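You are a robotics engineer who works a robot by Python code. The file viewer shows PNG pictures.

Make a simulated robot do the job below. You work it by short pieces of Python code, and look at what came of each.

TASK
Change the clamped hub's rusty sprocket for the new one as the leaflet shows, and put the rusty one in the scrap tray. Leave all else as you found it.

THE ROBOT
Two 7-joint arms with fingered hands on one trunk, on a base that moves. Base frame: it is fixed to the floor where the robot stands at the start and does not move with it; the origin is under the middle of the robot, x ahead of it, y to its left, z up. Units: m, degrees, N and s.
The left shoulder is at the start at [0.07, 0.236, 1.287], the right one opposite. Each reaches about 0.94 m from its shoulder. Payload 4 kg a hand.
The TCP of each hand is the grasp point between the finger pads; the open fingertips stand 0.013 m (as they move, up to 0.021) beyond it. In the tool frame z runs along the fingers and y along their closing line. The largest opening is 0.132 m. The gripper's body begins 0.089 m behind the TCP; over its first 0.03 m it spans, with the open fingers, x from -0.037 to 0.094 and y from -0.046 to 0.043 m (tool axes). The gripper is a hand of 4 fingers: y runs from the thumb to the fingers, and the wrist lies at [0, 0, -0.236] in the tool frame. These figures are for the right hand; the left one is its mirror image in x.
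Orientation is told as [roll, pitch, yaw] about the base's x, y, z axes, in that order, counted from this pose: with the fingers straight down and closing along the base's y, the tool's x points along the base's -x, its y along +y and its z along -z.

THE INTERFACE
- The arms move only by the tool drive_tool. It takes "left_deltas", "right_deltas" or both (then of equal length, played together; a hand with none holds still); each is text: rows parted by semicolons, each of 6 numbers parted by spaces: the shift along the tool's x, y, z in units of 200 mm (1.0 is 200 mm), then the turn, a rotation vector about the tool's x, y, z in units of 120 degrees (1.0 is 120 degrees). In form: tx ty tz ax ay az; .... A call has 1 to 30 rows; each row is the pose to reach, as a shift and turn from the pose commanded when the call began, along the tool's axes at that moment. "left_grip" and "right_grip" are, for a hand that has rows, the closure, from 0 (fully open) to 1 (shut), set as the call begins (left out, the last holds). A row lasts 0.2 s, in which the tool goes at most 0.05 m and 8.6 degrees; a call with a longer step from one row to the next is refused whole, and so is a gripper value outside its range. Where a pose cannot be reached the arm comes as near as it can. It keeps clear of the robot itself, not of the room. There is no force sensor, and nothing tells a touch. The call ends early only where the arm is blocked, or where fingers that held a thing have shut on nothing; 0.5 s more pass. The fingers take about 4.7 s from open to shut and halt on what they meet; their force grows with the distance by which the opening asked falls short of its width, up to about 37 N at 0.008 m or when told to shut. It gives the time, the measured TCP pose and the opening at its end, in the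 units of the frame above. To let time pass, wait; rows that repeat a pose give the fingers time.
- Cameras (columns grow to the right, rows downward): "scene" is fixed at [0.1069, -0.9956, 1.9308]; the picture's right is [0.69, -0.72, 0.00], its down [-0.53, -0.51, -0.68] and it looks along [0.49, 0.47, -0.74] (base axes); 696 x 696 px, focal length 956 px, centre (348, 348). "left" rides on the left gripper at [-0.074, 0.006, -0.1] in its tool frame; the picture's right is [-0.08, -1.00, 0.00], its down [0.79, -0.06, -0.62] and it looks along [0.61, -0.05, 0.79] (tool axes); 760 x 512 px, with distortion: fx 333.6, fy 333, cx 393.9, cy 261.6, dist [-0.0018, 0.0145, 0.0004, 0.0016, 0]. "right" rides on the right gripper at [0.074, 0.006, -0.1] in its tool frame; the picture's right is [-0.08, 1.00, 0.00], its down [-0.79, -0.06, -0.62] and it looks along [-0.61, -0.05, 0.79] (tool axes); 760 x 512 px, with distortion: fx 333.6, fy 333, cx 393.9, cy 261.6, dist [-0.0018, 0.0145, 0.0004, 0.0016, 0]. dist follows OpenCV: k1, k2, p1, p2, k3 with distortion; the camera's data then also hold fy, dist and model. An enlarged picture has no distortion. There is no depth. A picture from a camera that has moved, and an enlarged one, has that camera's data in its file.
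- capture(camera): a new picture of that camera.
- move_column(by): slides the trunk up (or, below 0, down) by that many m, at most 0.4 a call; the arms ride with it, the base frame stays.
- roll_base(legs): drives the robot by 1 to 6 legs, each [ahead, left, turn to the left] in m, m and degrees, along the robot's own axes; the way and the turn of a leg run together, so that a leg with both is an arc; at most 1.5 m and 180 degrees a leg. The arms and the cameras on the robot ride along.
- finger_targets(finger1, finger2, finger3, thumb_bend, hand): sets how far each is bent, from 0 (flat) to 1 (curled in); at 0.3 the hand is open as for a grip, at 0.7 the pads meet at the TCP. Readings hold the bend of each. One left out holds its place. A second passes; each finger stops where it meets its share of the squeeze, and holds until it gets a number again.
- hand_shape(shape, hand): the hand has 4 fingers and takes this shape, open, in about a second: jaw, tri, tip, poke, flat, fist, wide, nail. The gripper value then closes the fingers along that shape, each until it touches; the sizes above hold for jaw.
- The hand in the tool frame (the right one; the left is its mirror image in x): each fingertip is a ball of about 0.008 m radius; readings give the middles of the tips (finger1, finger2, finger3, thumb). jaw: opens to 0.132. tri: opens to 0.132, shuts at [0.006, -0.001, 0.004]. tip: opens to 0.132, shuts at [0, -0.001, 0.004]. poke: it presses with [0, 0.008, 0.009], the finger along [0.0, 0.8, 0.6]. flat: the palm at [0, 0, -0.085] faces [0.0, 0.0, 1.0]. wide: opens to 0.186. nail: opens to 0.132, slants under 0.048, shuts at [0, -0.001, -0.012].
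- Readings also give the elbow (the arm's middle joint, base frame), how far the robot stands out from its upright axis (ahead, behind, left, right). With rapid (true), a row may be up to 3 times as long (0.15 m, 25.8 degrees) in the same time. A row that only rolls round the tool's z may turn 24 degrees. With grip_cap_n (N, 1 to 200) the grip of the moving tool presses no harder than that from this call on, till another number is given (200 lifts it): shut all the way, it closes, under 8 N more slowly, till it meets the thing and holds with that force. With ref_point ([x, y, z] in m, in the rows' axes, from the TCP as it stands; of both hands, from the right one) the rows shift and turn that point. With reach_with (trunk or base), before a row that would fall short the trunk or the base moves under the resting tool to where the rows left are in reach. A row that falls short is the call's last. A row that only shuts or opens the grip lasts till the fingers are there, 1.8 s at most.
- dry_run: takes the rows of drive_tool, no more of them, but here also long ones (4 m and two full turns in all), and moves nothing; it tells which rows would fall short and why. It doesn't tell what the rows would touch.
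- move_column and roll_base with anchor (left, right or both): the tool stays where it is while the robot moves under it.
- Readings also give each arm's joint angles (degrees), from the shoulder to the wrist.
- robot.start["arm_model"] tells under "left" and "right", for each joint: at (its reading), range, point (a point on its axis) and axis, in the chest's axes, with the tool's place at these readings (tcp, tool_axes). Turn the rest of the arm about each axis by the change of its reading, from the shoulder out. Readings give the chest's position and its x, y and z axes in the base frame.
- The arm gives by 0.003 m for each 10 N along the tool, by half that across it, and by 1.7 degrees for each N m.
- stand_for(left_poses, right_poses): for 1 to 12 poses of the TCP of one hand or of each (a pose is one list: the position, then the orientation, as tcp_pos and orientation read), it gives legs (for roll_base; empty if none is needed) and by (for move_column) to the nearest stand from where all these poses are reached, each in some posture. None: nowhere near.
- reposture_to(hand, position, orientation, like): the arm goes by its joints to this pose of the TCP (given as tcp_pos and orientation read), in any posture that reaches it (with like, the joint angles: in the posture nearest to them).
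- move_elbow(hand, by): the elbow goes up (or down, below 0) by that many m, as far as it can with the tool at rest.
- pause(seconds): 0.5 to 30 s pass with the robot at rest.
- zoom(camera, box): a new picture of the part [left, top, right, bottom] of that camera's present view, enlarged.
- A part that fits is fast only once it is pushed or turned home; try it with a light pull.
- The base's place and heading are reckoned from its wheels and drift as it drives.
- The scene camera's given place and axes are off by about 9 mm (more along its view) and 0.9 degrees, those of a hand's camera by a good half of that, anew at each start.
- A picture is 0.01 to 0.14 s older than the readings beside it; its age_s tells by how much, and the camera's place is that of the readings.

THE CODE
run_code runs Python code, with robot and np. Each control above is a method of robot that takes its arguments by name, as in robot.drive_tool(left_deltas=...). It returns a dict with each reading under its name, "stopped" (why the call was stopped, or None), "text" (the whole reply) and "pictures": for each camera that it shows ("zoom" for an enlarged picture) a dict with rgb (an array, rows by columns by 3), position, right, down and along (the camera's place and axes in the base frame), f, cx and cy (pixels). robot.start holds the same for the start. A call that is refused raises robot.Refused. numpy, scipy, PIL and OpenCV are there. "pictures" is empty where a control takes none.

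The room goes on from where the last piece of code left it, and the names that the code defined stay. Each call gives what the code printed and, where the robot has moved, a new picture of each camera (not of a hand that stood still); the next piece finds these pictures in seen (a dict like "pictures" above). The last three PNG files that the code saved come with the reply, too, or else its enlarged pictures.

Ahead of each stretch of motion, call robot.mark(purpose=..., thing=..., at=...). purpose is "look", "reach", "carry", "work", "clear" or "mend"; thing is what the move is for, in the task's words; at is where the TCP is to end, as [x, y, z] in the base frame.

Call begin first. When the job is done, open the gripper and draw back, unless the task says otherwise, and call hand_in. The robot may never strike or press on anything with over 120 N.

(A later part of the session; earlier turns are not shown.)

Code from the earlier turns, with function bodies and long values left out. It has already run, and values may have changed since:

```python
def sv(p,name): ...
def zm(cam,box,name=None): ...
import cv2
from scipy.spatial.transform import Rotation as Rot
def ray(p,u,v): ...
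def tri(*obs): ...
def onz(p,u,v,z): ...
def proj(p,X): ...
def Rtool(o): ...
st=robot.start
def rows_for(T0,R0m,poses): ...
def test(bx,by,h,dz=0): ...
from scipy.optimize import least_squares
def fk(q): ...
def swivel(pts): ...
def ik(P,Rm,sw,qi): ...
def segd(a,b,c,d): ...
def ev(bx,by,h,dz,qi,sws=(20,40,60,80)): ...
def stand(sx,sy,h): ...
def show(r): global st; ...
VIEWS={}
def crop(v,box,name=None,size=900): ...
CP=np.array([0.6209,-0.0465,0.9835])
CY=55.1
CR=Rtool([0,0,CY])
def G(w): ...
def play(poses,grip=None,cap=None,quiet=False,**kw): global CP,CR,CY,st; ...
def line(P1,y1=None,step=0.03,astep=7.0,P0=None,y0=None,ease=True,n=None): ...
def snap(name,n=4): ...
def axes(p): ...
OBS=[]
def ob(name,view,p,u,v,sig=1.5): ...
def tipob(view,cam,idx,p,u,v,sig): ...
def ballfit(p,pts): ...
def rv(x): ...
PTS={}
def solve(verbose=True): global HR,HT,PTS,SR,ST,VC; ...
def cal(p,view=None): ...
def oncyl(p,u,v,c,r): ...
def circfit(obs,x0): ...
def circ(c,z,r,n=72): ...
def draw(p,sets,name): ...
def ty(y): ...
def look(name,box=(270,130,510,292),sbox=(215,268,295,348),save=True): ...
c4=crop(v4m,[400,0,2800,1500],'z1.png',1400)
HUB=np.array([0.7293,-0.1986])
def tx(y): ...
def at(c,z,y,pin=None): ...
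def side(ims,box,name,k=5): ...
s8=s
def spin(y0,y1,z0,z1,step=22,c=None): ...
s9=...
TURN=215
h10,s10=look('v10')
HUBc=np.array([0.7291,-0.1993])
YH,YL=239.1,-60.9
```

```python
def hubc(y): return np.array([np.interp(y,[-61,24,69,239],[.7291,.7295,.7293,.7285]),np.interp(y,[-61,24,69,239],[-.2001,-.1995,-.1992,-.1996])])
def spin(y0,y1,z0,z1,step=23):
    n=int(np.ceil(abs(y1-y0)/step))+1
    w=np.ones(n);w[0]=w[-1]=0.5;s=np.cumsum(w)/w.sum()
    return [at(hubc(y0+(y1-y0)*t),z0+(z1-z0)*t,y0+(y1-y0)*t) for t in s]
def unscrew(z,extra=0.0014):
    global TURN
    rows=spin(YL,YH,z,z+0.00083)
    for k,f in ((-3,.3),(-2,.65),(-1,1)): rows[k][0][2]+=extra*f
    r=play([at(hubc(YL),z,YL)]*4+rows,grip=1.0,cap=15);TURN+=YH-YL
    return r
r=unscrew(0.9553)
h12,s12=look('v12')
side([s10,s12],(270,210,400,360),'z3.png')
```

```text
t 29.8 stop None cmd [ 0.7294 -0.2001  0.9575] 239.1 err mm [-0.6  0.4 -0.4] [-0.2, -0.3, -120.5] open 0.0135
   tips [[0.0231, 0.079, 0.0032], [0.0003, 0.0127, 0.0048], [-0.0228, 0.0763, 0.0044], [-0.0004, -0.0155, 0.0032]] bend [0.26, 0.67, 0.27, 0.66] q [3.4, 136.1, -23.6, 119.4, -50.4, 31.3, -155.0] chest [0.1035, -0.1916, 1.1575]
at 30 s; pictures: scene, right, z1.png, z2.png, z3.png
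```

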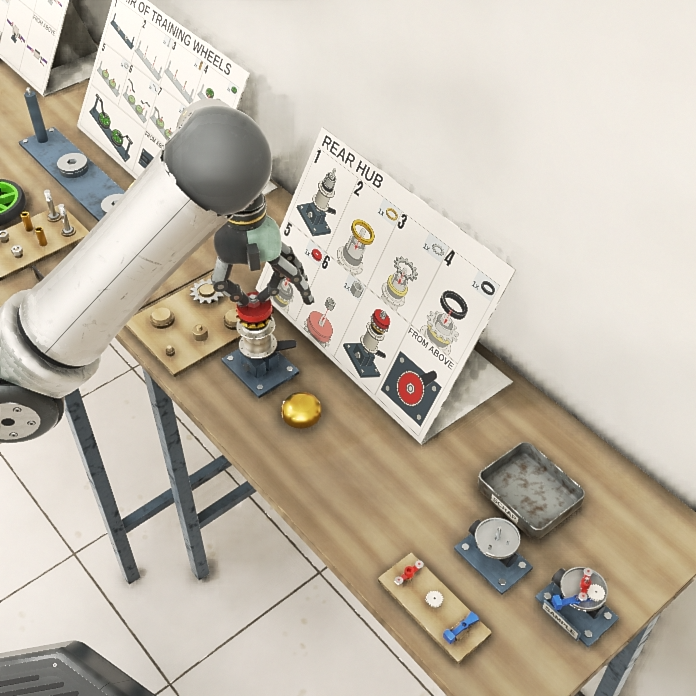

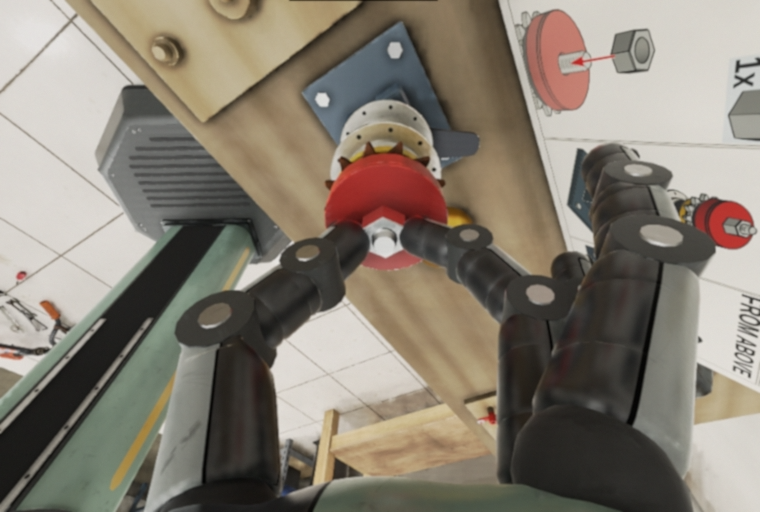

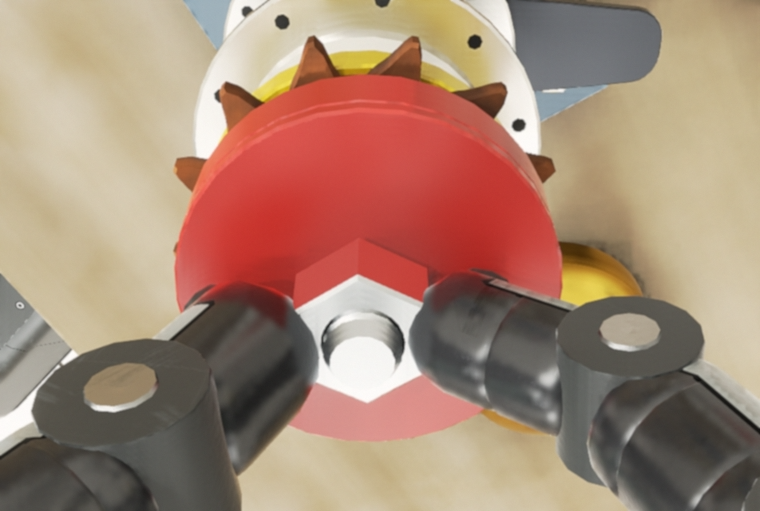

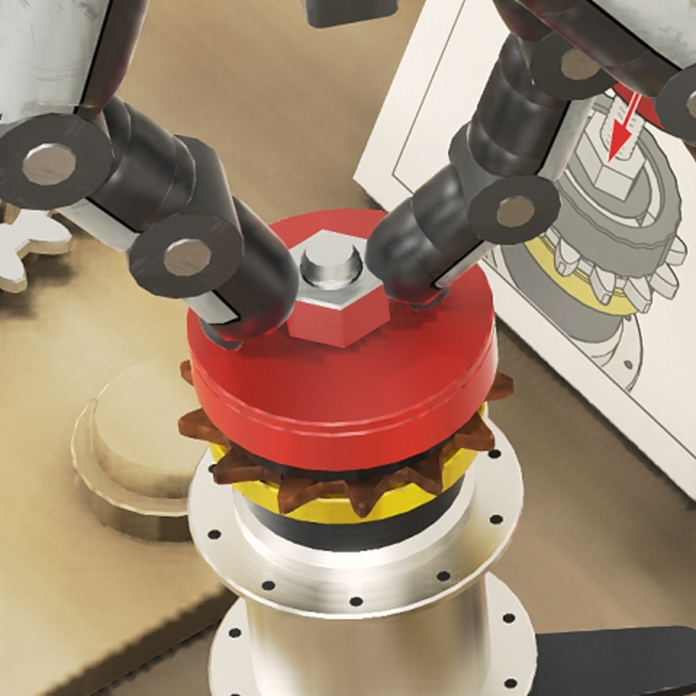

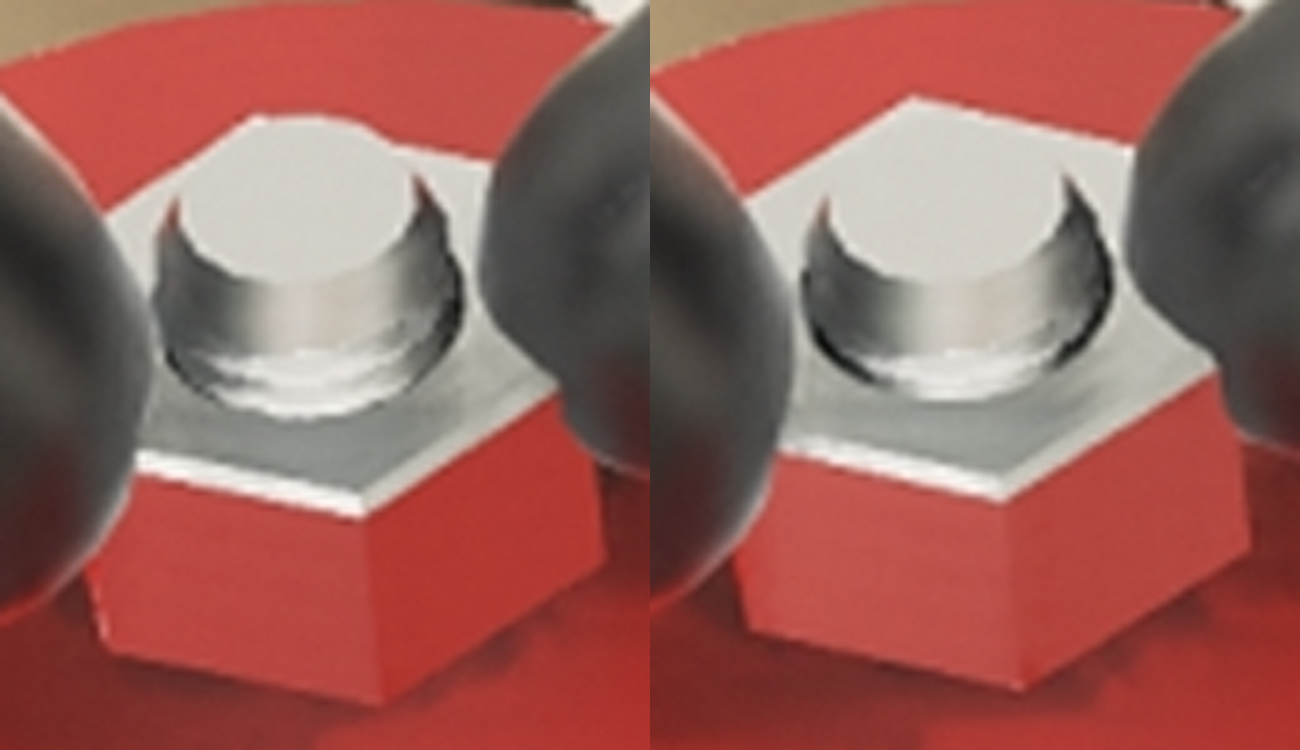

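```python
def nutrise(s):
    tpl=s12['rgb'][296:322,318:366];m=cv2.matchTemplate(s['rgb'][220:340,300:385],tpl,cv2.TM_CCOEFF_NORMED)
    j,i=np.unravel_index(m.argmax(),m.shape)
    dj=0.5*(m[j-1,i]-m[j+1,i])/(m[j-1,i]-2*m[j,i]+m[j+1,i]) if 0<j<m.shape[0]-1 else 0
    return round(1.43+(296-(220+j+dj))*0.2375,2),int(300+i-318),round(float(m.max()),2)
print(nutrise(s10),nutrise(s12))
YL=-62.0
def back(z):
    z0=CP[2]
    return play([at(hubc(YH),max(z0-0.0005,0.9573),YH)]*3+spin(YH,YL,max(z0-0.0005,0.9575),max(z,0.9568)),grip=G(0.026),quiet=True)
prev=1.43
for k in range(2):
    z=max(0.9560,0.9560+prev/1000-0.005)
    back(z);r=unscrew(z)
    h13,s13=look('v13');m=nutrise(s13);print('TURN',TURN,'rise',m)
    d=m[0]-prev;prev=m[0]
    if r['stopped'] or abs(d-0.83)>0.25 or abs(m[1])>8: break
side([s12,s13],(270,210,400,360),'z3.png')
```

```text
(np.float64(0.63), 1, 0.98) (np.float64(1.43), 0, 1.0)
t 34.7 stop None cmd [ 0.73   -0.1996  0.9568] -62.0 err mm [-0.3  1.8  2. ] [-0.2, -0.2, -62.2] open 0.0272
t 39.9 stop None cmd [ 0.7294 -0.2001  0.9582] 239.1 err mm [-1.   0.7  0.6] [-0.1, -0.3, -120.6] open 0.014
   tips [[0.0233, 0.0783, 0.0037], [0.0, 0.0144, 0.0047], [-0.0231, 0.0857, 0.0], [-0.0001, -0.0155, 0.0031]] bend [0.27, 0.67, 0.18, 0.65] q [3.4, 136.4, -23.6, 119.5, -50.2, 31.3, -154.8] chest [0.1039, -0.1915, 1.1572]
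TURN 816.1 rise (np.float64(2.28), -1, 0.97)
t 44.8 stop None cmd [ 0.73   -0.1996  0.9568] -62.0 err mm [0.6 1.8 1.1] [-0.3, 0.0, -62.0] open 0.0276
t 49.9 stop None cmd [ 0.7294 -0.2001  0.9582] 239.1 err mm [0.3 0.7 0.2] [0.0, -0.4, -120.8] open 0.0128
   tips [[0.0231, 0.079, 0.0031], [0.0002, 0.0134, 0.0045], [-0.0226, 0.0777, 0.0025], [-0.0002, -0.0167, 0.0032]] bend [0.26, 0.67, 0.26, 0.66] q [3.2, 136.3, -23.4, 119.4, -50.4, 31.4, -154.7] chest [0.1041, -0.1913, 1.1579]
TURN 1117.2 rise (np.float64(5.9), -2, 0.93)
at 50 s; pictures: scene, z1.png, z2.png, z3.png
```

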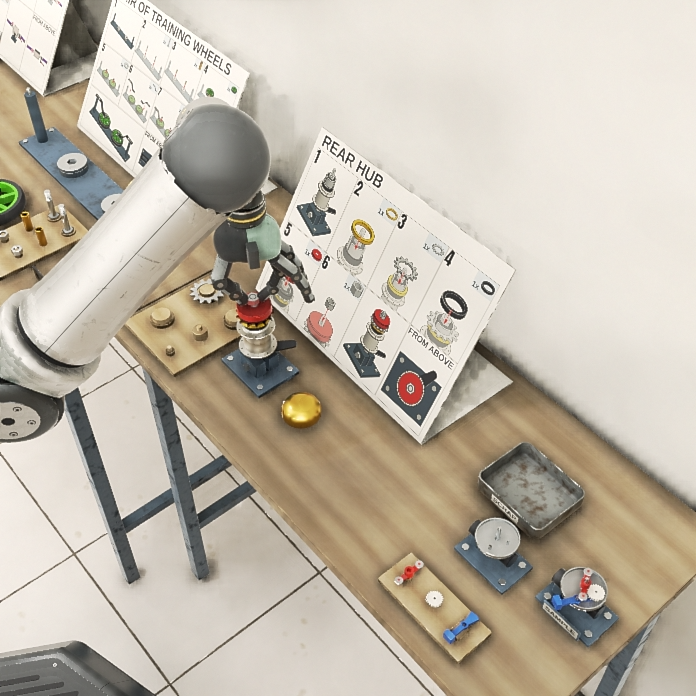

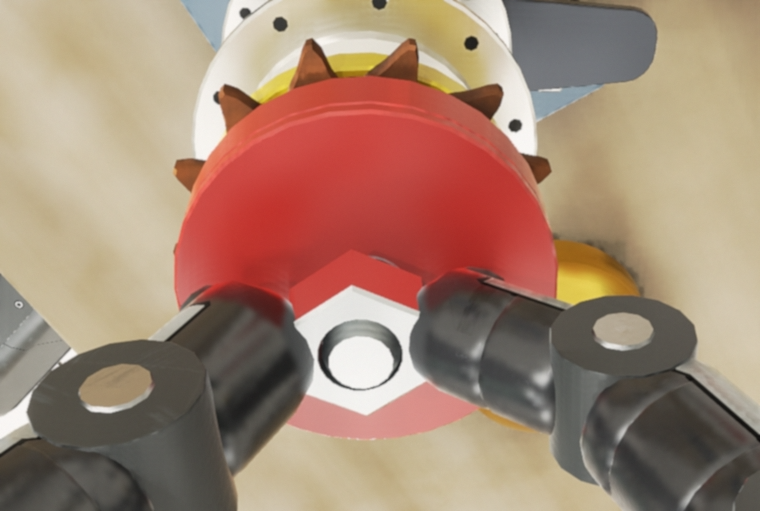

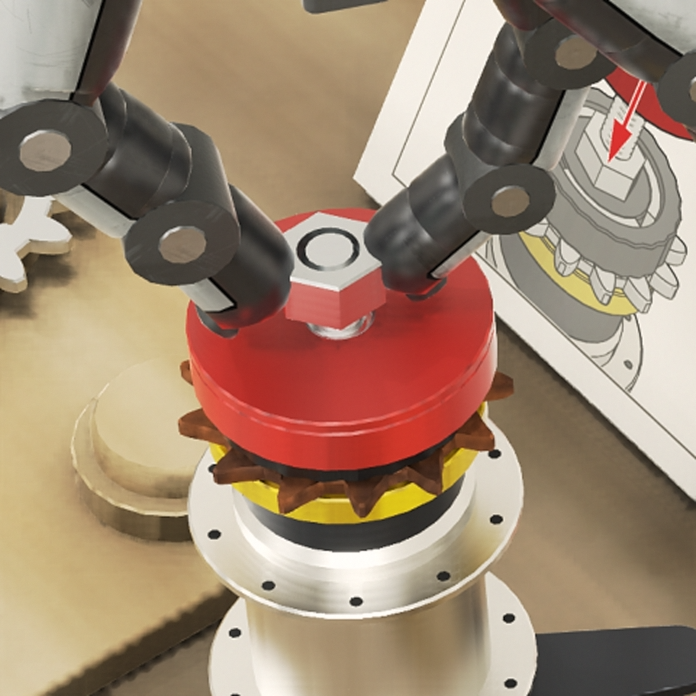

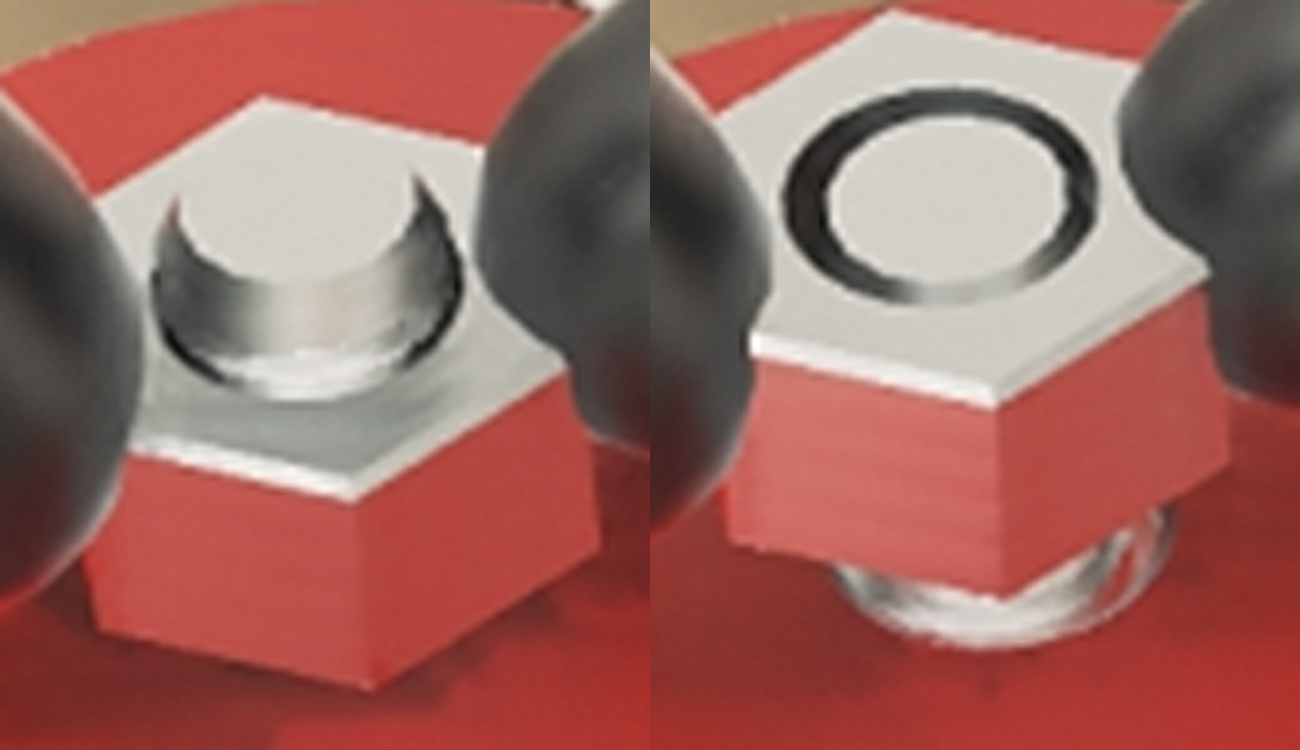

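```python
from scipy.interpolate import PchipInterpolator
def path(wps,y1,n,ywin=(0,1)):
    # wps: list of (fraction, xyz); smooth monotone interpolation from the present commanded pose
    ts=[0]+[w[0] for w in wps];Ps=np.array([CP]+[w[1] for w in wps],float)
    f=PchipInterpolator([-0.1]+ts+[1.1],np.vstack([Ps[0],Ps,Ps[-1]]));t=np.arange(1,n+1)/n
    u=np.clip((t-ywin[0])/(ywin[1]-ywin[0]),0,1);e=0.1
    u=np.where(u<e,u*u/2/e,np.where(u>1-e,1-e-(1-u)**2/2/e,u-e/2))/(1-e)
    rows=[(f(a),CY+(y1-CY)*b) for a,b in zip(t,u)]
    P=np.array([CP]+[r_[0] for r_ in rows]);Y=np.array([CY]+[r_[1] for r_ in rows])
    ms,ma=np.linalg.norm(np.diff(P,axis=0),axis=1).max(),np.abs(np.diff(Y)).max()
    print('max step %.3f, %.1f deg'%(ms,ma));assert ms<0.0495 and ma<8.55
    return rows
def dry(rows):
    t=robot.dry_run(right_deltas=rows_for(CP,CR,[(p,Rtool([0,0,y]) if np.isscalar(y) else Rtool(y)) for p,y in rows]))['text'].split('\n')[0];print(t);assert 'every row' in t
NUTPEG=np.array([0.6451,-0.0800])
P1=at(NUTPEG,0.8356,60)[0];P0=CP.copy()
rows=path([(0.067,P0+[0,0,0.006]),(0.167,P0+[0,0,0.020]),(0.45,np.r_[(P0*.5+P1*.5)[:2],0.978]),(0.72,np.r_[(P0*.06+P1*.94)[:2],0.915]),(0.87,P1+[0,0,0.025]),(1,P1)],60,30,(0.15,0.95))
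dry(rows)
robot.mark(purpose='carry',thing='axle nut, to its peg on the board',at=list(P1-[0,0,0.011]))
r=play(rows)
h14,s14=look('v14',sbox=(135,305,205,375))
```

```text
max step 0.014, 8.3 deg
every row is in reach
t 51.3 stop stopped in row 6 (right hand): the held thing left the tool; the commanded pose is now the measured one cmd [ 0.6442 -0.0795  0.8356] 60.0 err mm [  83.2 -119.7  144.7] [-0.1, -0.2, -124.0] open 0.0002
   tips [[0.0226, 0.1023, -0.0115], [0.0004, 0.0061, 0.0051], [-0.0226, 0.1024, -0.0116], [-0.0004, -0.0101, 0.0033]] bend [0.01, 0.71, 0.01, 0.7] q [6.4, 135.0, -20.8, 118.6, -56.5, 33.3, -153.1] chest [0.103, -0.1898, 1.1557]
time: 51.3
left_tcp_pos: [0.3122, 0.1608, 0.9821]
left_orientation: [0.1, 0.1, 55.3]
left_opening: 0.1319
left_shape: jaw
left_bend: [0.3, 0.3, 0.3, 0.3]
left_fingertips: [[-0.0233, 0.075, 0.0051], [-0.0004, 0.0744, 0.0045], [0.0231, 0.0738, 0.0053], [-0.0004, -0.0758, 0.0044]]
left_joint angles: [127.1, 17.0, -105.0, 117.6, -69.9, 29.6, -78.8]
left_elbow: [0.0446, 0.2663, 1.3548]
right_tcp_pos: [0.7274, -0.1992, 0.9803]
right_orientation: [-0.1, -0.2, -124.0]
right_opening: 0.0002
right_shape: tip
right_bend: [0.01, 0.71, 0.01, 0.7]
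right_fingertips: [[0.0226, 0.1023, -0.0115], [0.0004, 0.0061, 0.0051], [-0.0226, 0.1024, -0.0116], [-0.0004, -0.0101, 0.0033]]
right_joint angles: [6.4, 135.0, -20.8, 118.6, -56.5, 33.3, -153.1]
right_elbow: [0.5453, -0.413, 1.3968]
right joints allow a turn about the tool's z of: [330.0, -20.0]
trunk travel left (down, up): [-0.635, 0.305]
robot x, y, heading: [0.1019, -0.1914, 55.0]
stands out: [0.51, 0.288, 0.374, 0.633]
chest position: [0.103, -0.1898, 1.1557]
chest axes: [[0.5707, 0.8211, -0.0026], [-0.8211, 0.5707, 0.0016], [0.0028, 0.0012, 1.0]]
stopped in row 6 (right hand): the held thing left the tool; the commanded pose is now the measured one
at 51 s; pictures: scene, right, z1.png, z2.png
```

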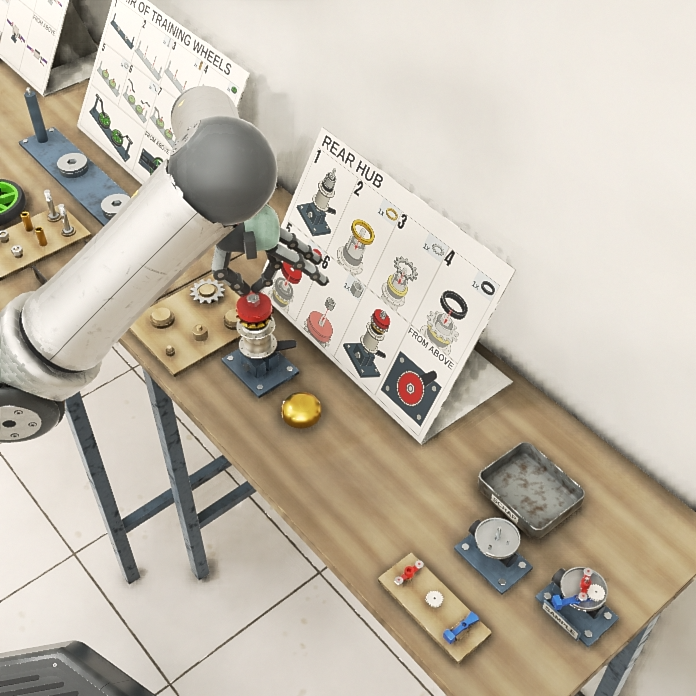

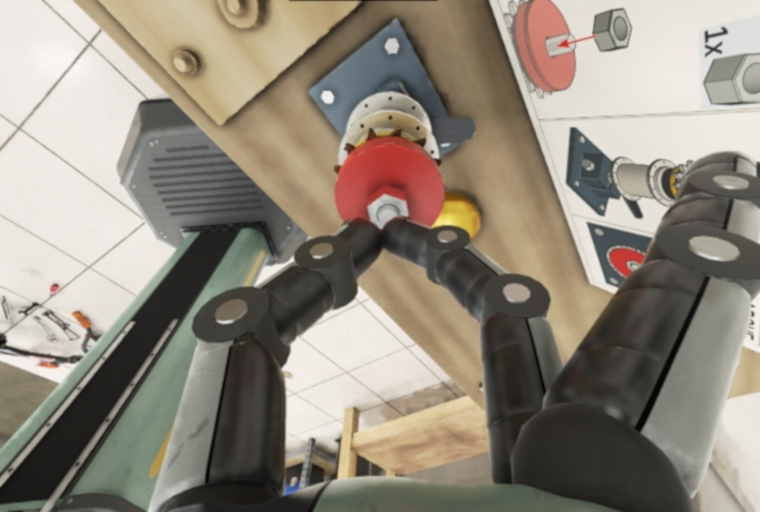

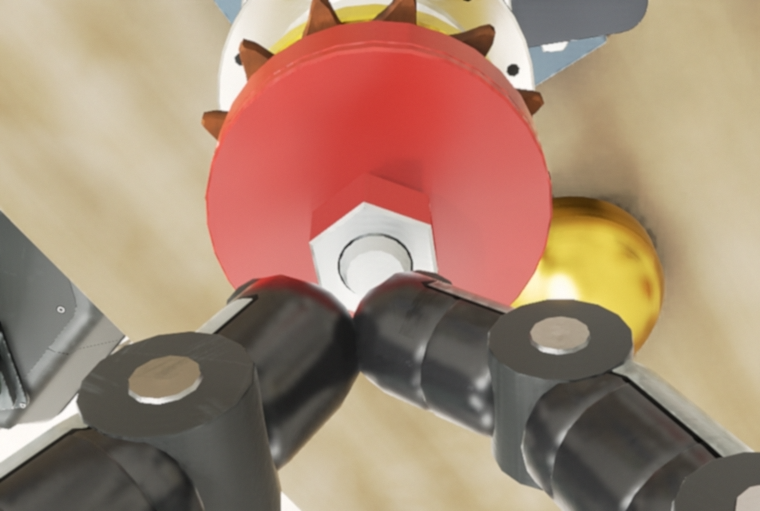

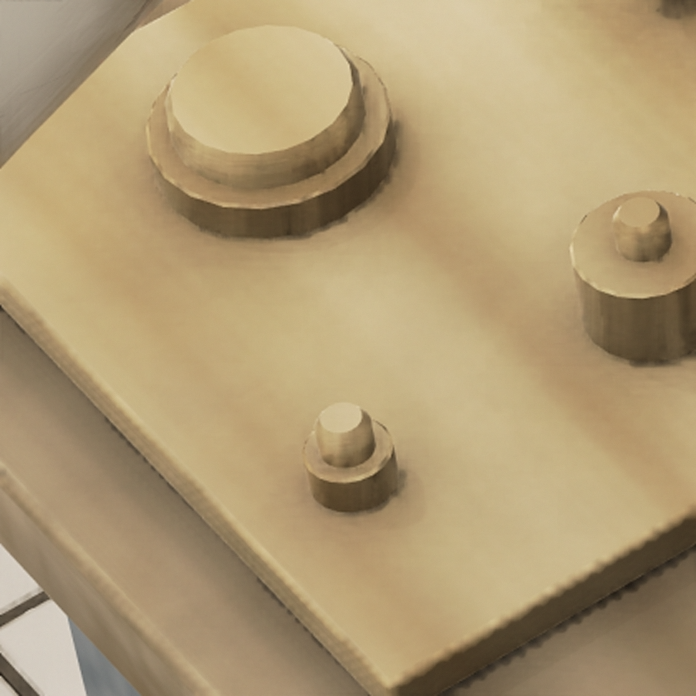

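```python
def resync():
    global CP,CR,CY
    CP=np.array(st['right_tcp_pos']);o=st['right_orientation'];CR=Rtool(o);CY=o[2]+(360 if o[2]<-100 else 0)
resync()
h15,s15=look('v15');print(nutrise(s15))
side([s13,s15],(270,200,400,360),'z3.png')
z=zm('right',[345,175,430,232],'z1.png')
```

```text
(np.float64(3.13), 1, 0.97)
at 51 s; pictures: z2.png, z3.png, z1.png
```

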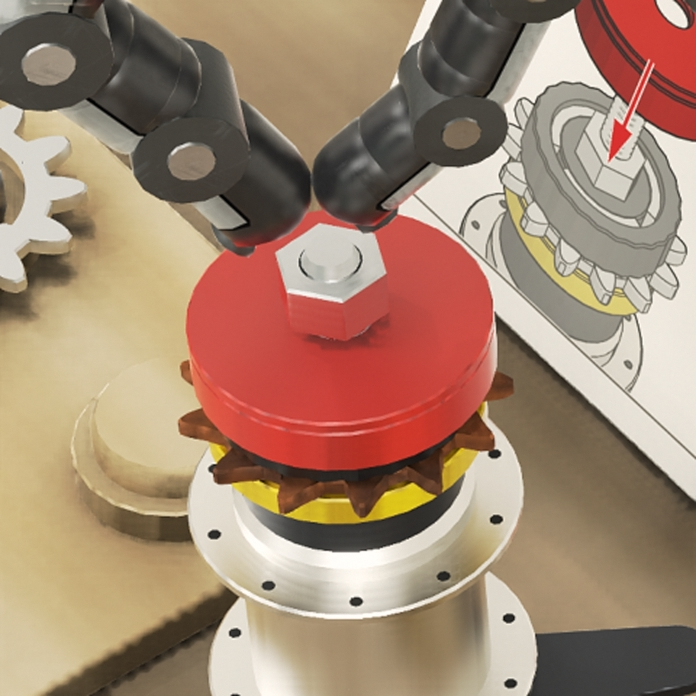

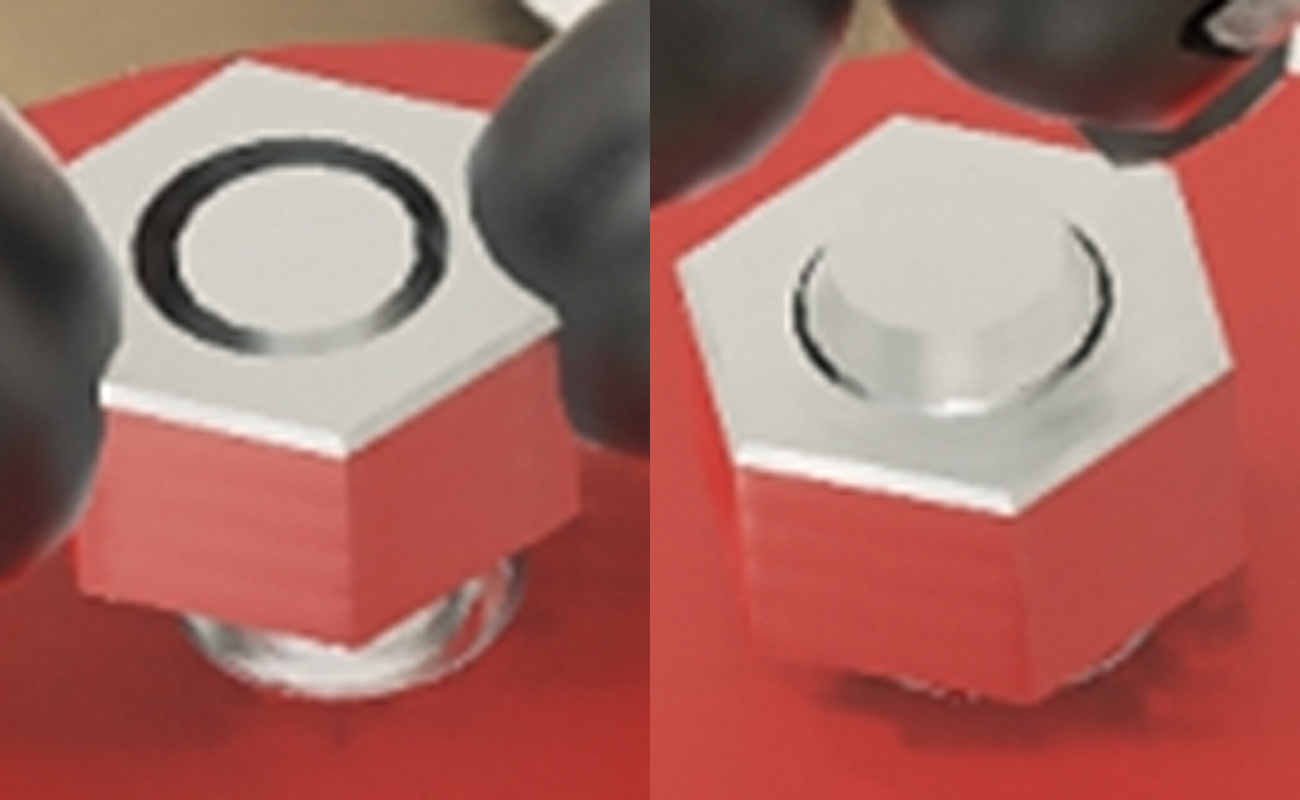

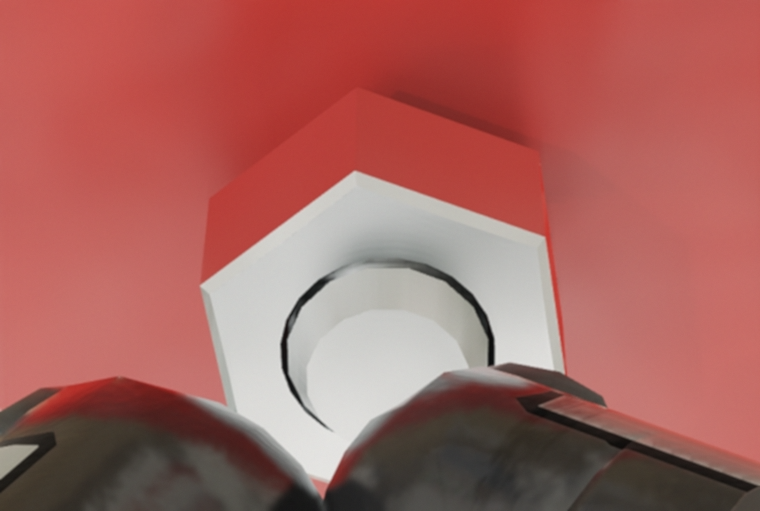

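```python
Hh=np.array([PTS[k] for k in('h2','h3','h4','h5','h6')]);ang=np.degrees(np.arctan2(Hh[:,1]-HUB[1],Hh[:,0]-HUB[0]))%360;print(ang,np.linalg.norm(Hh[:,:2]-HUB,axis=1),Hh[:,2])
A0=np.mean(ang-36*np.arange(5));RH=np.linalg.norm(Hh[:,:2]-HUB,axis=1).mean();ZH=Hh[:,2].mean()
HOLES=np.array([[HUB[0]+RH*np.cos(np.radians(A0+36*k)),HUB[1]+RH*np.sin(np.radians(A0+36*k)),ZH] for k in range(10)])
from scipy import ndimage as ndi
def blob(p,X,rad,dark=True,win=0.005):
    (u,v),=proj(p,X);sc=p['f']/((X-p['position'])@p['along']);w=int((win+rad)*sc);u0,v0=int(u)-w,int(v)-w
    H_,W_=p['rgb'].shape[:2]
    if not(0<u<W_ and 0<v<H_): return None
    u0=max(u0,0);v0=max(v0,0);im=p['rgb'][v0:int(v)+w,u0:int(u)+w].astype(float)
    m=(im.max(2)<110) if dark else (im.min(2)>140)
    L,n=ndi.label(m);best=None
    for i in range(1,n+1):
        ys,xs=np.nonzero(L==i);a=len(ys)/(np.pi*(rad*sc)**2)
        if not 0.6<a<1.6 or ys.min()==0 or xs.min()==0 or ys.max()==m.shape[0]-1 or xs.max()==m.shape[1]-1: continue
        ev_=np.linalg.eigvalsh(np.cov(xs,ys))
        if ev_[1]/ev_[0]>2.2: continue
        c=np.array([xs.mean()+u0,ys.mean()+v0]);d=np.linalg.norm(c-[u,v])
        if best is None or d<best[0]:best=(d,c)
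    return None if best is None else best[1]
for name in ('v4m','v9m','v11m'):
    p=cal(VIEWS[name]);cnt=[]
    for k in range(10):
        c=blob(p,HOLES[k],0.001)
        if c is not None: ob('h%d'%((k+2)%10),name,p,*c,1.0);cnt.append(k)
    for b in ('B1','B2','B3','B4'):
        c=blob(p,PTS[b],0.0041,False)
        if c is not None: ob(b,name,p,*c,2.5);cnt.append(b)
    print(name,cnt)
for n,(u,v) in dict(nutpeg=(1173,157),cappeg=(1041,361),ringA=(1265,360),sprpeg=(1066,574),axle=(651,573),t0=(1069,623)).items(): ob(n,'v4m',c4,u,v)
ob('axle','v9m',VIEWS['v9'],354,364);ob('axle','v11m',VIEWS['v11'],351,372)
from collections import Counter
cn=Counter(o[0] for o in OBS);OBS[:]=[o for o in OBS if cn[o[0]]>1 and o[:2]!=('h3','v2')]
solve()
c9=crop(VIEWS['v9m'],[400,0,2800,1500],'z1.png',1400);c11=crop(VIEWS['v11m'],[800,0,3040,2048],'z2.png',1400)
```

```text
[120.7456 156.5693 192.6344 228.8611 264.8216] [0.0255 0.0254 0.0253 0.0254 0.0254] [0.8973 0.8971 0.897  0.8972 0.8972]
v4m [1, 2, 3, 4, 'B1', 'B2', 'B3']
v9m [6, 7, 8, 9, 'B1', 'B4']
v11m [0, 1, 2, 9, 'B1', 'B4']
hand [ 2.0374  2.7237 -3.3561 -0.32    0.4253  0.6623] +- [0.4414 0.3003 0.6455 0.0975 0.0995 0.1028]
scene [12.8038  2.8625  8.2681 -0.4624 -0.6217 -0.6724]
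v1 [ 0.1618  0.3376 -0.6041  0.0329  0.0659  0.0475]
v11m [-0.1316  1.143   0.4245 -0.2411  0.2519 -0.0015]
v2 [ 0.0148 -0.3766  0.5287  0.0564  0.0809  0.0945]
v3 [-0.1923 -0.0311  0.9315 -0.0255  0.33   -0.0191]
v4 [-0.7018  0.8762  1.636   0.3406  0.1111  0.0334]
v4m [-0.5846  1.0205  1.6934  0.3344  0.1215  0.0158]
v9m [-1.4393 -0.3281  1.0056 -0.1336  0.51    0.3617]
rms 0.46208105587162746 tip res [-0.2  0.6  1.4 -0.1  0.8  0.4  0.3 -0.9]
B1 [ 0.7034 -0.1573  0.811 ] [0.3 0.3 0.9]
B2 [ 0.6961 -0.235   0.811 ] [0.4 0.4 0.9]
B3 [ 0.7538 -0.2404  0.811 ] [0.4 0.4 0.9]
B4 [ 0.7611 -0.1626  0.811 ] [0.4 0.3 0.9]
L1 [ 0.8711 -0.1262  0.8699] [1.4 0.6 1.5]
L2 [ 0.8912 -0.1644  0.9144] [1.7 0.6 1.6]
L3 [ 0.8419 -0.0733  0.8115] [1.2 0.8 1.8]
L4 [ 0.8419 -0.0978  0.8144] [0.9 0.5 1.2]
axle [ 0.7285 -0.199   0.9572] [0.2 0.2 0.7]
cappeg [ 0.7018 -0.0862  0.8317] [0.4 0.4 1. ]
h1 [ 0.7309 -0.1737  0.8983] [0.2 0.3 0.9]
h2 [ 0.7156 -0.1771  0.8985] [0.2 0.2 0.8]
h3 [ 0.7053 -0.1888  0.8985] [0.2 0.2 0.7]
h4 [ 0.7038 -0.2045  0.8985] [0.2 0.2 0.7]
h5 [ 0.7118 -0.218   0.8986] [0.3 0.3 0.9]
h6 [ 0.7262 -0.2242  0.8987] [0.3 0.3 0.9]
n0 [ 0.7195 -0.2029  0.9518] [0.3 0.3 0.8]
n1 [ 0.7206 -0.1933  0.9517] [0.3 0.3 0.8]
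n2 [ 0.7297 -0.1892  0.9514] [0.4 0.3 0.8]
n3 [ 0.7374 -0.1948  0.9514] [0.4 0.3 0.8]
n4 [ 0.7365 -0.2046  0.9515] [0.4 0.3 0.8]
n5 [ 0.7273 -0.2086  0.9521] [0.4 0.3 0.8]
nutpeg [ 0.6443 -0.0806  0.8229] [0.4 0.4 1. ]
ringA [ 0.6802 -0.0142  0.824 ] [0.5 0.6 1.1]
ringB [ 0.7621 -0.1019  0.8238] [0.6 0.4 1.1]
sprpeg [ 0.7697 -0.0225  0.824 ] [0.7 0.7 1.2]
t0 [ 0.7913 -0.0027  0.8203] [0.8 0.7 1.2]
t3 [ 0.7931 -0.0404  0.819 ] [0.9 0.6 1.3]
t8 [ 0.741  -0.0227  0.8197] [0.7 0.6 1.2]
at 51 s; pictures: z1.png, z2.png
```

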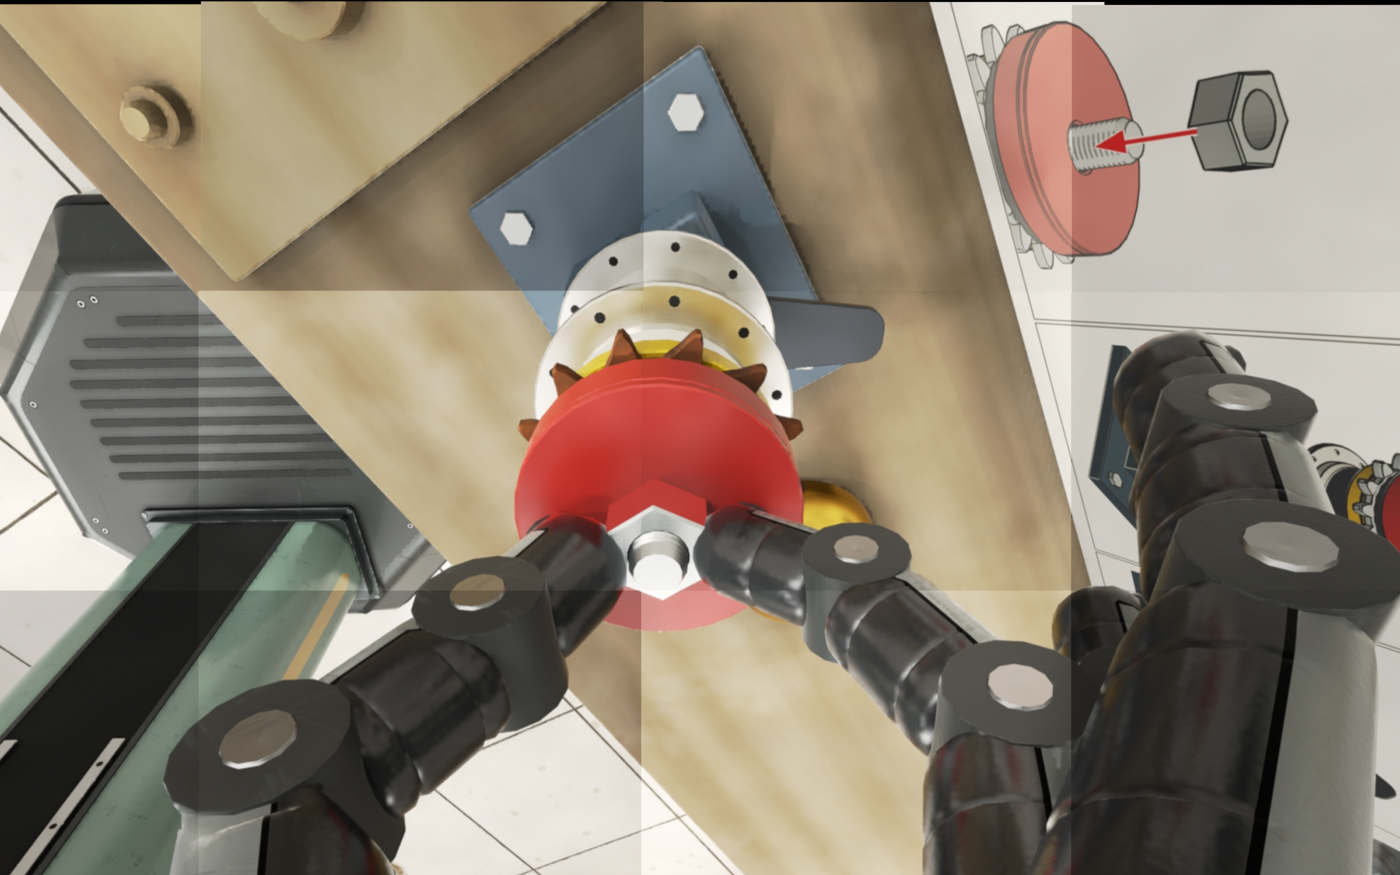

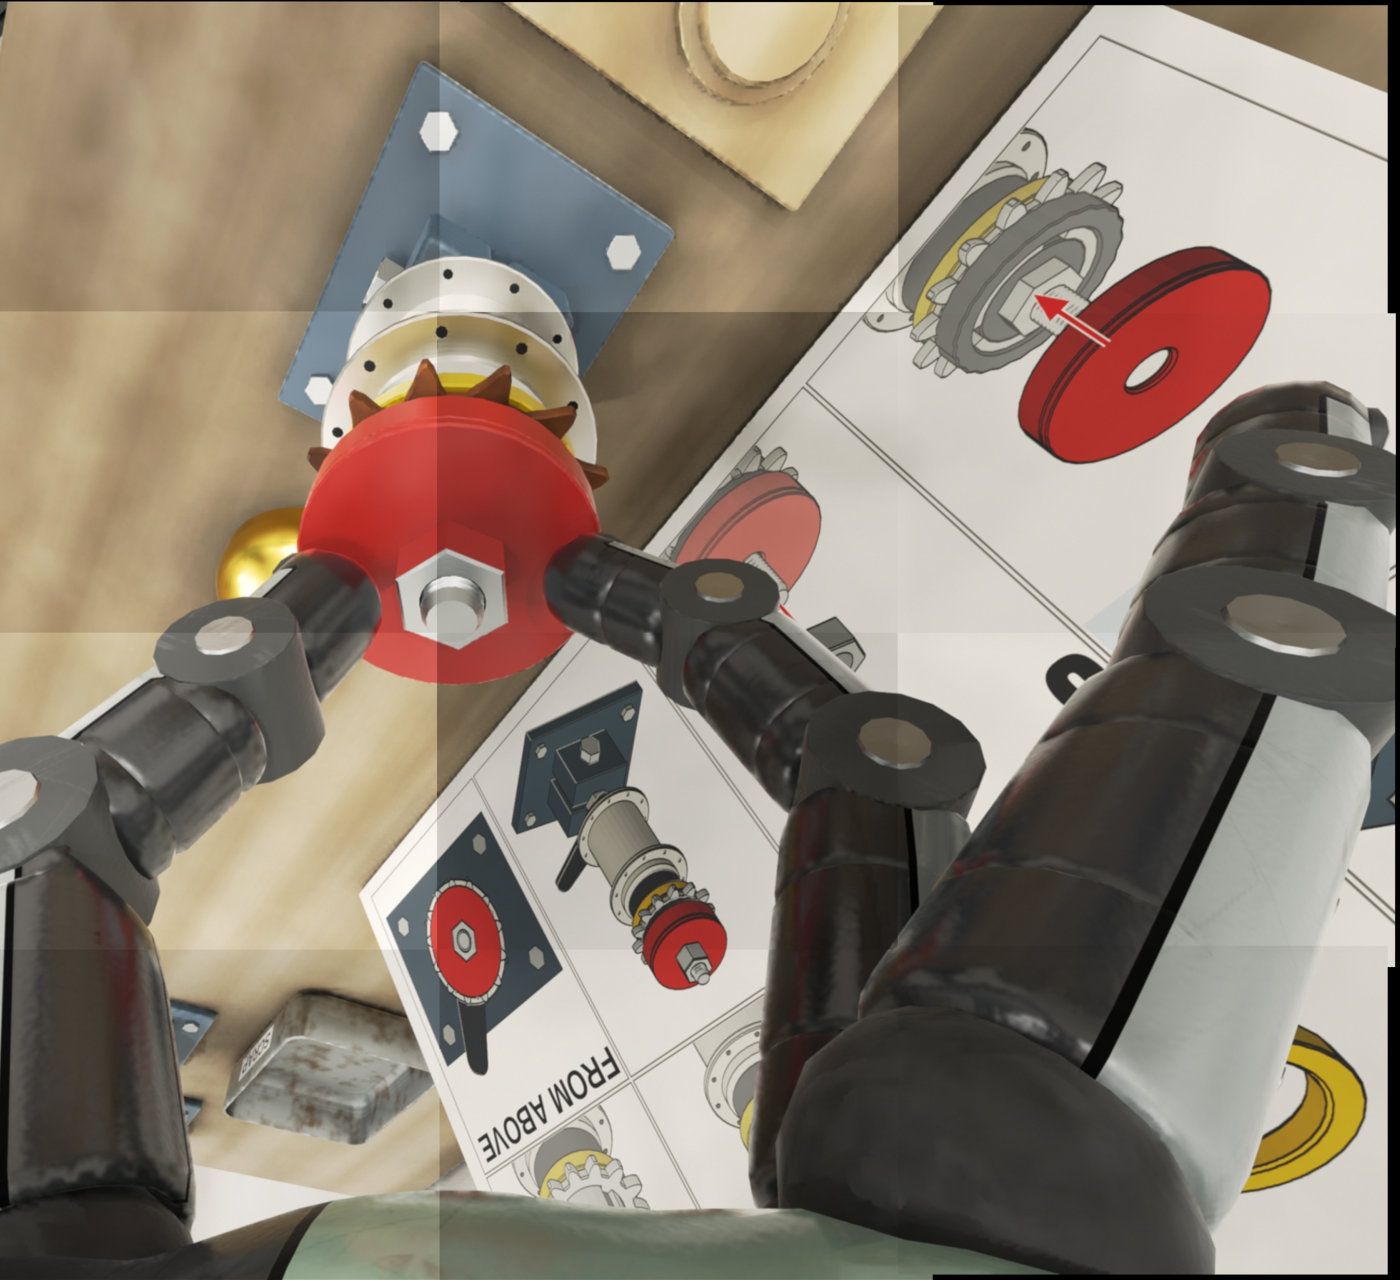

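```python
ob('nutpeg','v9m',c9,135,121);ob('L1','v11m',c11,1151,370);ob('L3','v11m',c11,1101,37);ob('L4','v11m',c11,1026,146)
solve(False)
N=np.array([PTS['n%d'%i] for i in range(6)]);HUB=PTS['axle'][:2].copy();DZ=N[:,2].mean()-0.95
print(HUB,DZ,{k:PTS[k] for k in('axle','nutpeg','cappeg','ringA','sprpeg')})
Hh=np.array([PTS[k] for k in('h2','h3','h4','h5','h6')]);ang=np.degrees(np.arctan2(Hh[:,1]-HUB[1],Hh[:,0]-HUB[0]))%360
A0=np.mean(ang-36*np.arange(5));RH=np.linalg.norm(Hh[:,:2]-HUB,axis=1).mean();ZH=Hh[:,2].mean()
HOLES=np.array([[HUB[0]+RH*np.cos(np.radians(A0+36*k)),HUB[1]+RH*np.sin(np.radians(A0+36*k)),ZH] for k in range(10)])
def posed(v,P,Rm):
    q=dict(v);R=Rm@HR;q.update(position=P+Rm@HT,right=R[:,0],down=R[:,1],along=R[:,2],P=P,Rm=Rm);return q
def locate(v,extra=(),holes=True,pr=True):
    R0_=Rtool(v['o']);p=posed(v,v['T'],R0_);ms=[(X,np.array(c,float),1.5) for X,c in extra]
    if holes:
        for k in range(10):
            if (HOLES[k][:2]-HUB)@(p['position'][:2]-HUB)<0: continue
            c=blob(p,HOLES[k],0.001,win=0.004)
            if c is not None: ms.append((HOLES[k],c,0.5))
    for b in ('B1','B2','B3','B4'):
        c=blob(p,PTS[b],0.0041,False)
        if c is not None: ms.append((PTS[b],c,1.5))
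    def f(x):
        q=posed(v,v['T']+x[:3]/1000,rv(x[3:])@R0_)
        return np.concatenate([(proj(q,X)[0]-c)/s for X,c,s in ms]+[x[:3]/0.7,x[3:]/0.08])
    s=least_squares(f,np.zeros(6),loss='soft_l1');q=posed(v,v['T']+s.x[:3]/1000,rv(s.x[3:])@R0_)
    tilt=Rot.from_matrix(q['Rm']@v['CR'].T).as_rotvec(degrees=True)
    if pr: print('n',len(ms),'res %.1f'%np.abs(s.fun).max(),'P',q['P'],'P-cmd',((q['P']-v['CP'])*1000).round(1),'rot',tilt.round(2),'axle in tool',(q['Rm'].T@(PTS['axle']-q['P'])*1000).round(1))
    return q
for n in ('v3','v4','v5','v6','v7','v8','v9','v10','v11','v12','v13','v15'):
    print(n,VIEWS[n]['o'][2],end=' ');locate(VIEWS[n])
```

```text
hand [ 1.9827  2.6987 -3.3498 -0.305   0.4358  0.6601] +- [0.4253 0.2741 0.6382 0.0893 0.0908 0.1017]
scene [13.3155  2.7751  8.2773 -0.4712 -0.6401 -0.6651]
v1 [ 0.1631  0.3368 -0.5838  0.0324  0.0604  0.0538]
v11m [-0.1356  1.1369  0.3829 -0.2415  0.2573 -0.0083]
v2 [ 0.0273 -0.3887  0.5485  0.0546  0.0778  0.0936]
v3 [-0.1918 -0.0151  0.9671 -0.0232  0.333  -0.0153]
v4 [-0.7025  0.8939  1.6602  0.3409  0.1118  0.0332]
v4m [-0.5919  1.0356  1.7351  0.3364  0.1237  0.0179]
v9m [-1.446  -0.3305  0.9391 -0.1384  0.5042  0.358 ]
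rms 0.46175650832324433 tip res [-0.2  0.6  1.3 -0.1  0.7  0.4  0.3 -0.9]
[ 0.7285 -0.1989] 0.0016647069501406486 {'axle': array([ 0.7285, -0.1989,  0.9572]), 'nutpeg': array([ 0.6442, -0.0807,  0.8231]), 'cappeg': array([ 0.7017, -0.0862,  0.8318]), 'ringA': array([ 0.6801, -0.0142,  0.8241]), 'sprpeg': array([ 0.7696, -0.0226,  0.8241])}
v3 23.6 n 7 res 1.4 P [ 0.7377 -0.199   0.979 ] P-cmd [-0.3 -0.   1. ] rot [ 0.    0.31 -0.07] axle in tool [ 8.3  3.7 21.8]
v4 24.1 n 5 res 1.5 P [ 0.7285 -0.1965  0.9563] P-cmd [-0.6  1.   1.8] rot [ 0.35  0.15 -0.01] axle in tool [ 1.  -2.2 -1. ]
v5 24.1 n 5 res 1.9 P [ 0.7293 -0.1982  0.9563] P-cmd [-0.3  0.4  0.9] rot [ 0.28  0.11 -0.02] axle in tool [ 1.  -0.3 -0.9]
v6 24.3 n 4 res 1.3 P [ 0.7297 -0.1976  0.9623] P-cmd [0.  1.  1.9] rot [0.29 0.14 0.12] axle in tool [ 1.6 -0.8  5.1]
v7 24.2 n 5 res 1.1 P [ 0.7292 -0.1971  0.9564] P-cmd [0.  1.  1.4] rot [ 0.17 -0.03  0.01] axle in tool [ 1.3 -1.4 -0.8]
v8 69.2 n 2 res 1.1 P [ 0.7284 -0.1974  0.9562] P-cmd [-0.4  1.7  1.5] rot [0.18 0.16 0.07] axle in tool [ 1.4 -0.7 -1. ]
v9 -120.5 n 3 res 1.1 P [ 0.729  -0.2004  0.9565] P-cmd [-1.6 -0.4  1.1] rot [-0.15  0.54  0.34] axle in tool [ 1.  -1.2 -0.7]
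v10 -120.4 n 3 res 1.3 P [ 0.7289 -0.2006  0.9568] P-cmd [-1.7 -0.6  0.2] rot [-0.07  0.48  0.43] axle in tool [ 1.3 -1.2 -0.4]
v11 -60.9 n 4 res 0.8 P [ 0.7299 -0.1977  0.9567] P-cmd [-0.1  1.1  0.5] rot [-0.28  0.29 -0.05] axle in tool [-0.5 -1.8 -0.4]
v12 -120.5 n 3 res 0.9 P [ 0.7285 -0.1996  0.9571] P-cmd [-0.9  0.5 -0.4] rot [-0.16  0.32  0.35] axle in tool [ 0.6 -0.3 -0.1]
v13 -120.8 n 3 res 0.9 P [ 0.7291 -0.199   0.9585] P-cmd [-0.3  1.1  0.3] rot [-0.34  0.21  0.09] axle in tool [-0.2 -0.5  1.3]
v15 -124.0 n 1 res 1.7 P [ 0.7275 -0.198   0.9801] P-cmd [ 0.1  1.2 -0.2] rot [0.01 0.   0.  ] axle in tool [-0.1  1.5 22.9]
at 51 s; pictures: none, as the robot has not moved
```

```python
CP=np.array([0.7275,-0.1986,0.9802])
_play=play
def play(*a,**k):
    r=_play(*a,**k)
    if r['stopped'] and 'commanded pose is now' in r['stopped']: resync()
    return r
PIN=np.array([0.0008,-0.0008])
OFF=np.array([0.0002,-0.0009])
P1=at(HUB+OFF,0.9560,-3)[0];P0=CP.copy()
n=12;w=np.ones(n);w[0]=w[-1]=0.5;s_=np.cumsum(w)/w.sum()
rows=[(P0+(P1-P0)*t,CY+(-3-CY)*t) for t in s_]
robot.mark(purpose='mend',thing='axle nut, gripped anew after it slipped',at=list(P1))
try: r=play(rows,grip=G(0.027))
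except robot.Refused as e: print('refused',e)
else:
    h16,s16=look('v16');locate(VIEWS['v16']);print(nutrise(s16))
```

```text
refused row 2 steps farther than a row can; nothing moved
at 51 s; pictures: scene
```

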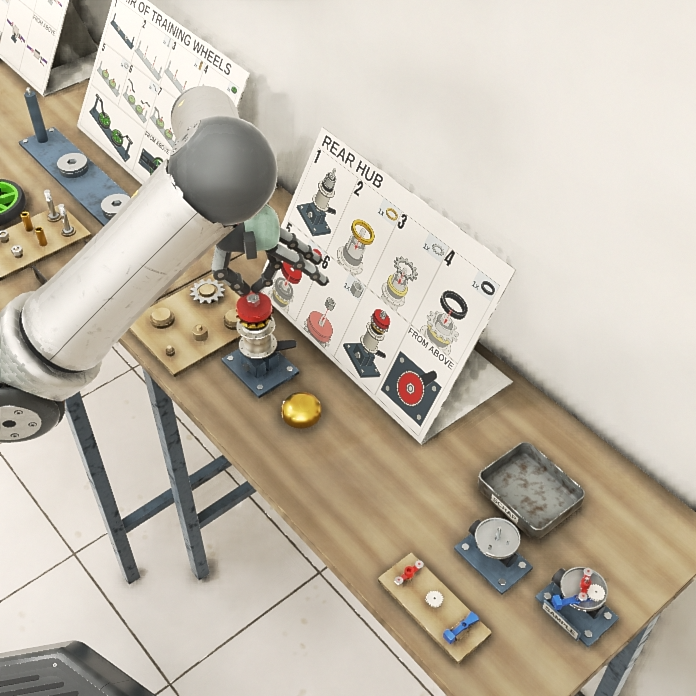

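```python
dy=np.array([8]+[21.9]*10+[8,4]);dy=dy/dy.sum()*(-3-CY);dz=np.array([3]+[0.95]*10+[7,4.7]);dz/=dz.sum()
rows=[(P0+(P1-P0)*t,CY+a) for t,a in zip(np.cumsum(dz),np.cumsum(dy))]
try: r=play(rows,grip=G(0.027))
except robot.Refused as e: print('refused',e)
else:
    h16,s16=look('v16');locate(VIEWS['v16']);print(nutrise(s16))
```

```text
t 54.4 stop None cmd [ 0.7296 -0.1991  0.956 ] -3.0 err mm [-0.2 -0.9 -0.1] [0.0, 0.1, -3.2] open 0.0285
   tips [[0.0226, 0.1023, -0.0115], [0.0002, 0.0211, 0.0052], [-0.0229, 0.1024, -0.0109], [0.0, -0.0224, 0.0032]] bend [0.01, 0.63, 0.01, 0.61] q [9.8, 123.0, -17.0, 117.6, -69.1, 26.0, 83.1] chest [0.1027, -0.1898, 1.1566]
n 4 res 2.4 P [ 0.7299 -0.1983  0.9558] P-cmd [ 0.4  0.8 -0.2] rot [ 0.03  0.08 -0.34] axle in tool [ 1.4 -0.7 -1.4]
(np.float64(3.14), 0, 0.94)
at 54 s; pictures: scene, right, z1.png, z2.png
```

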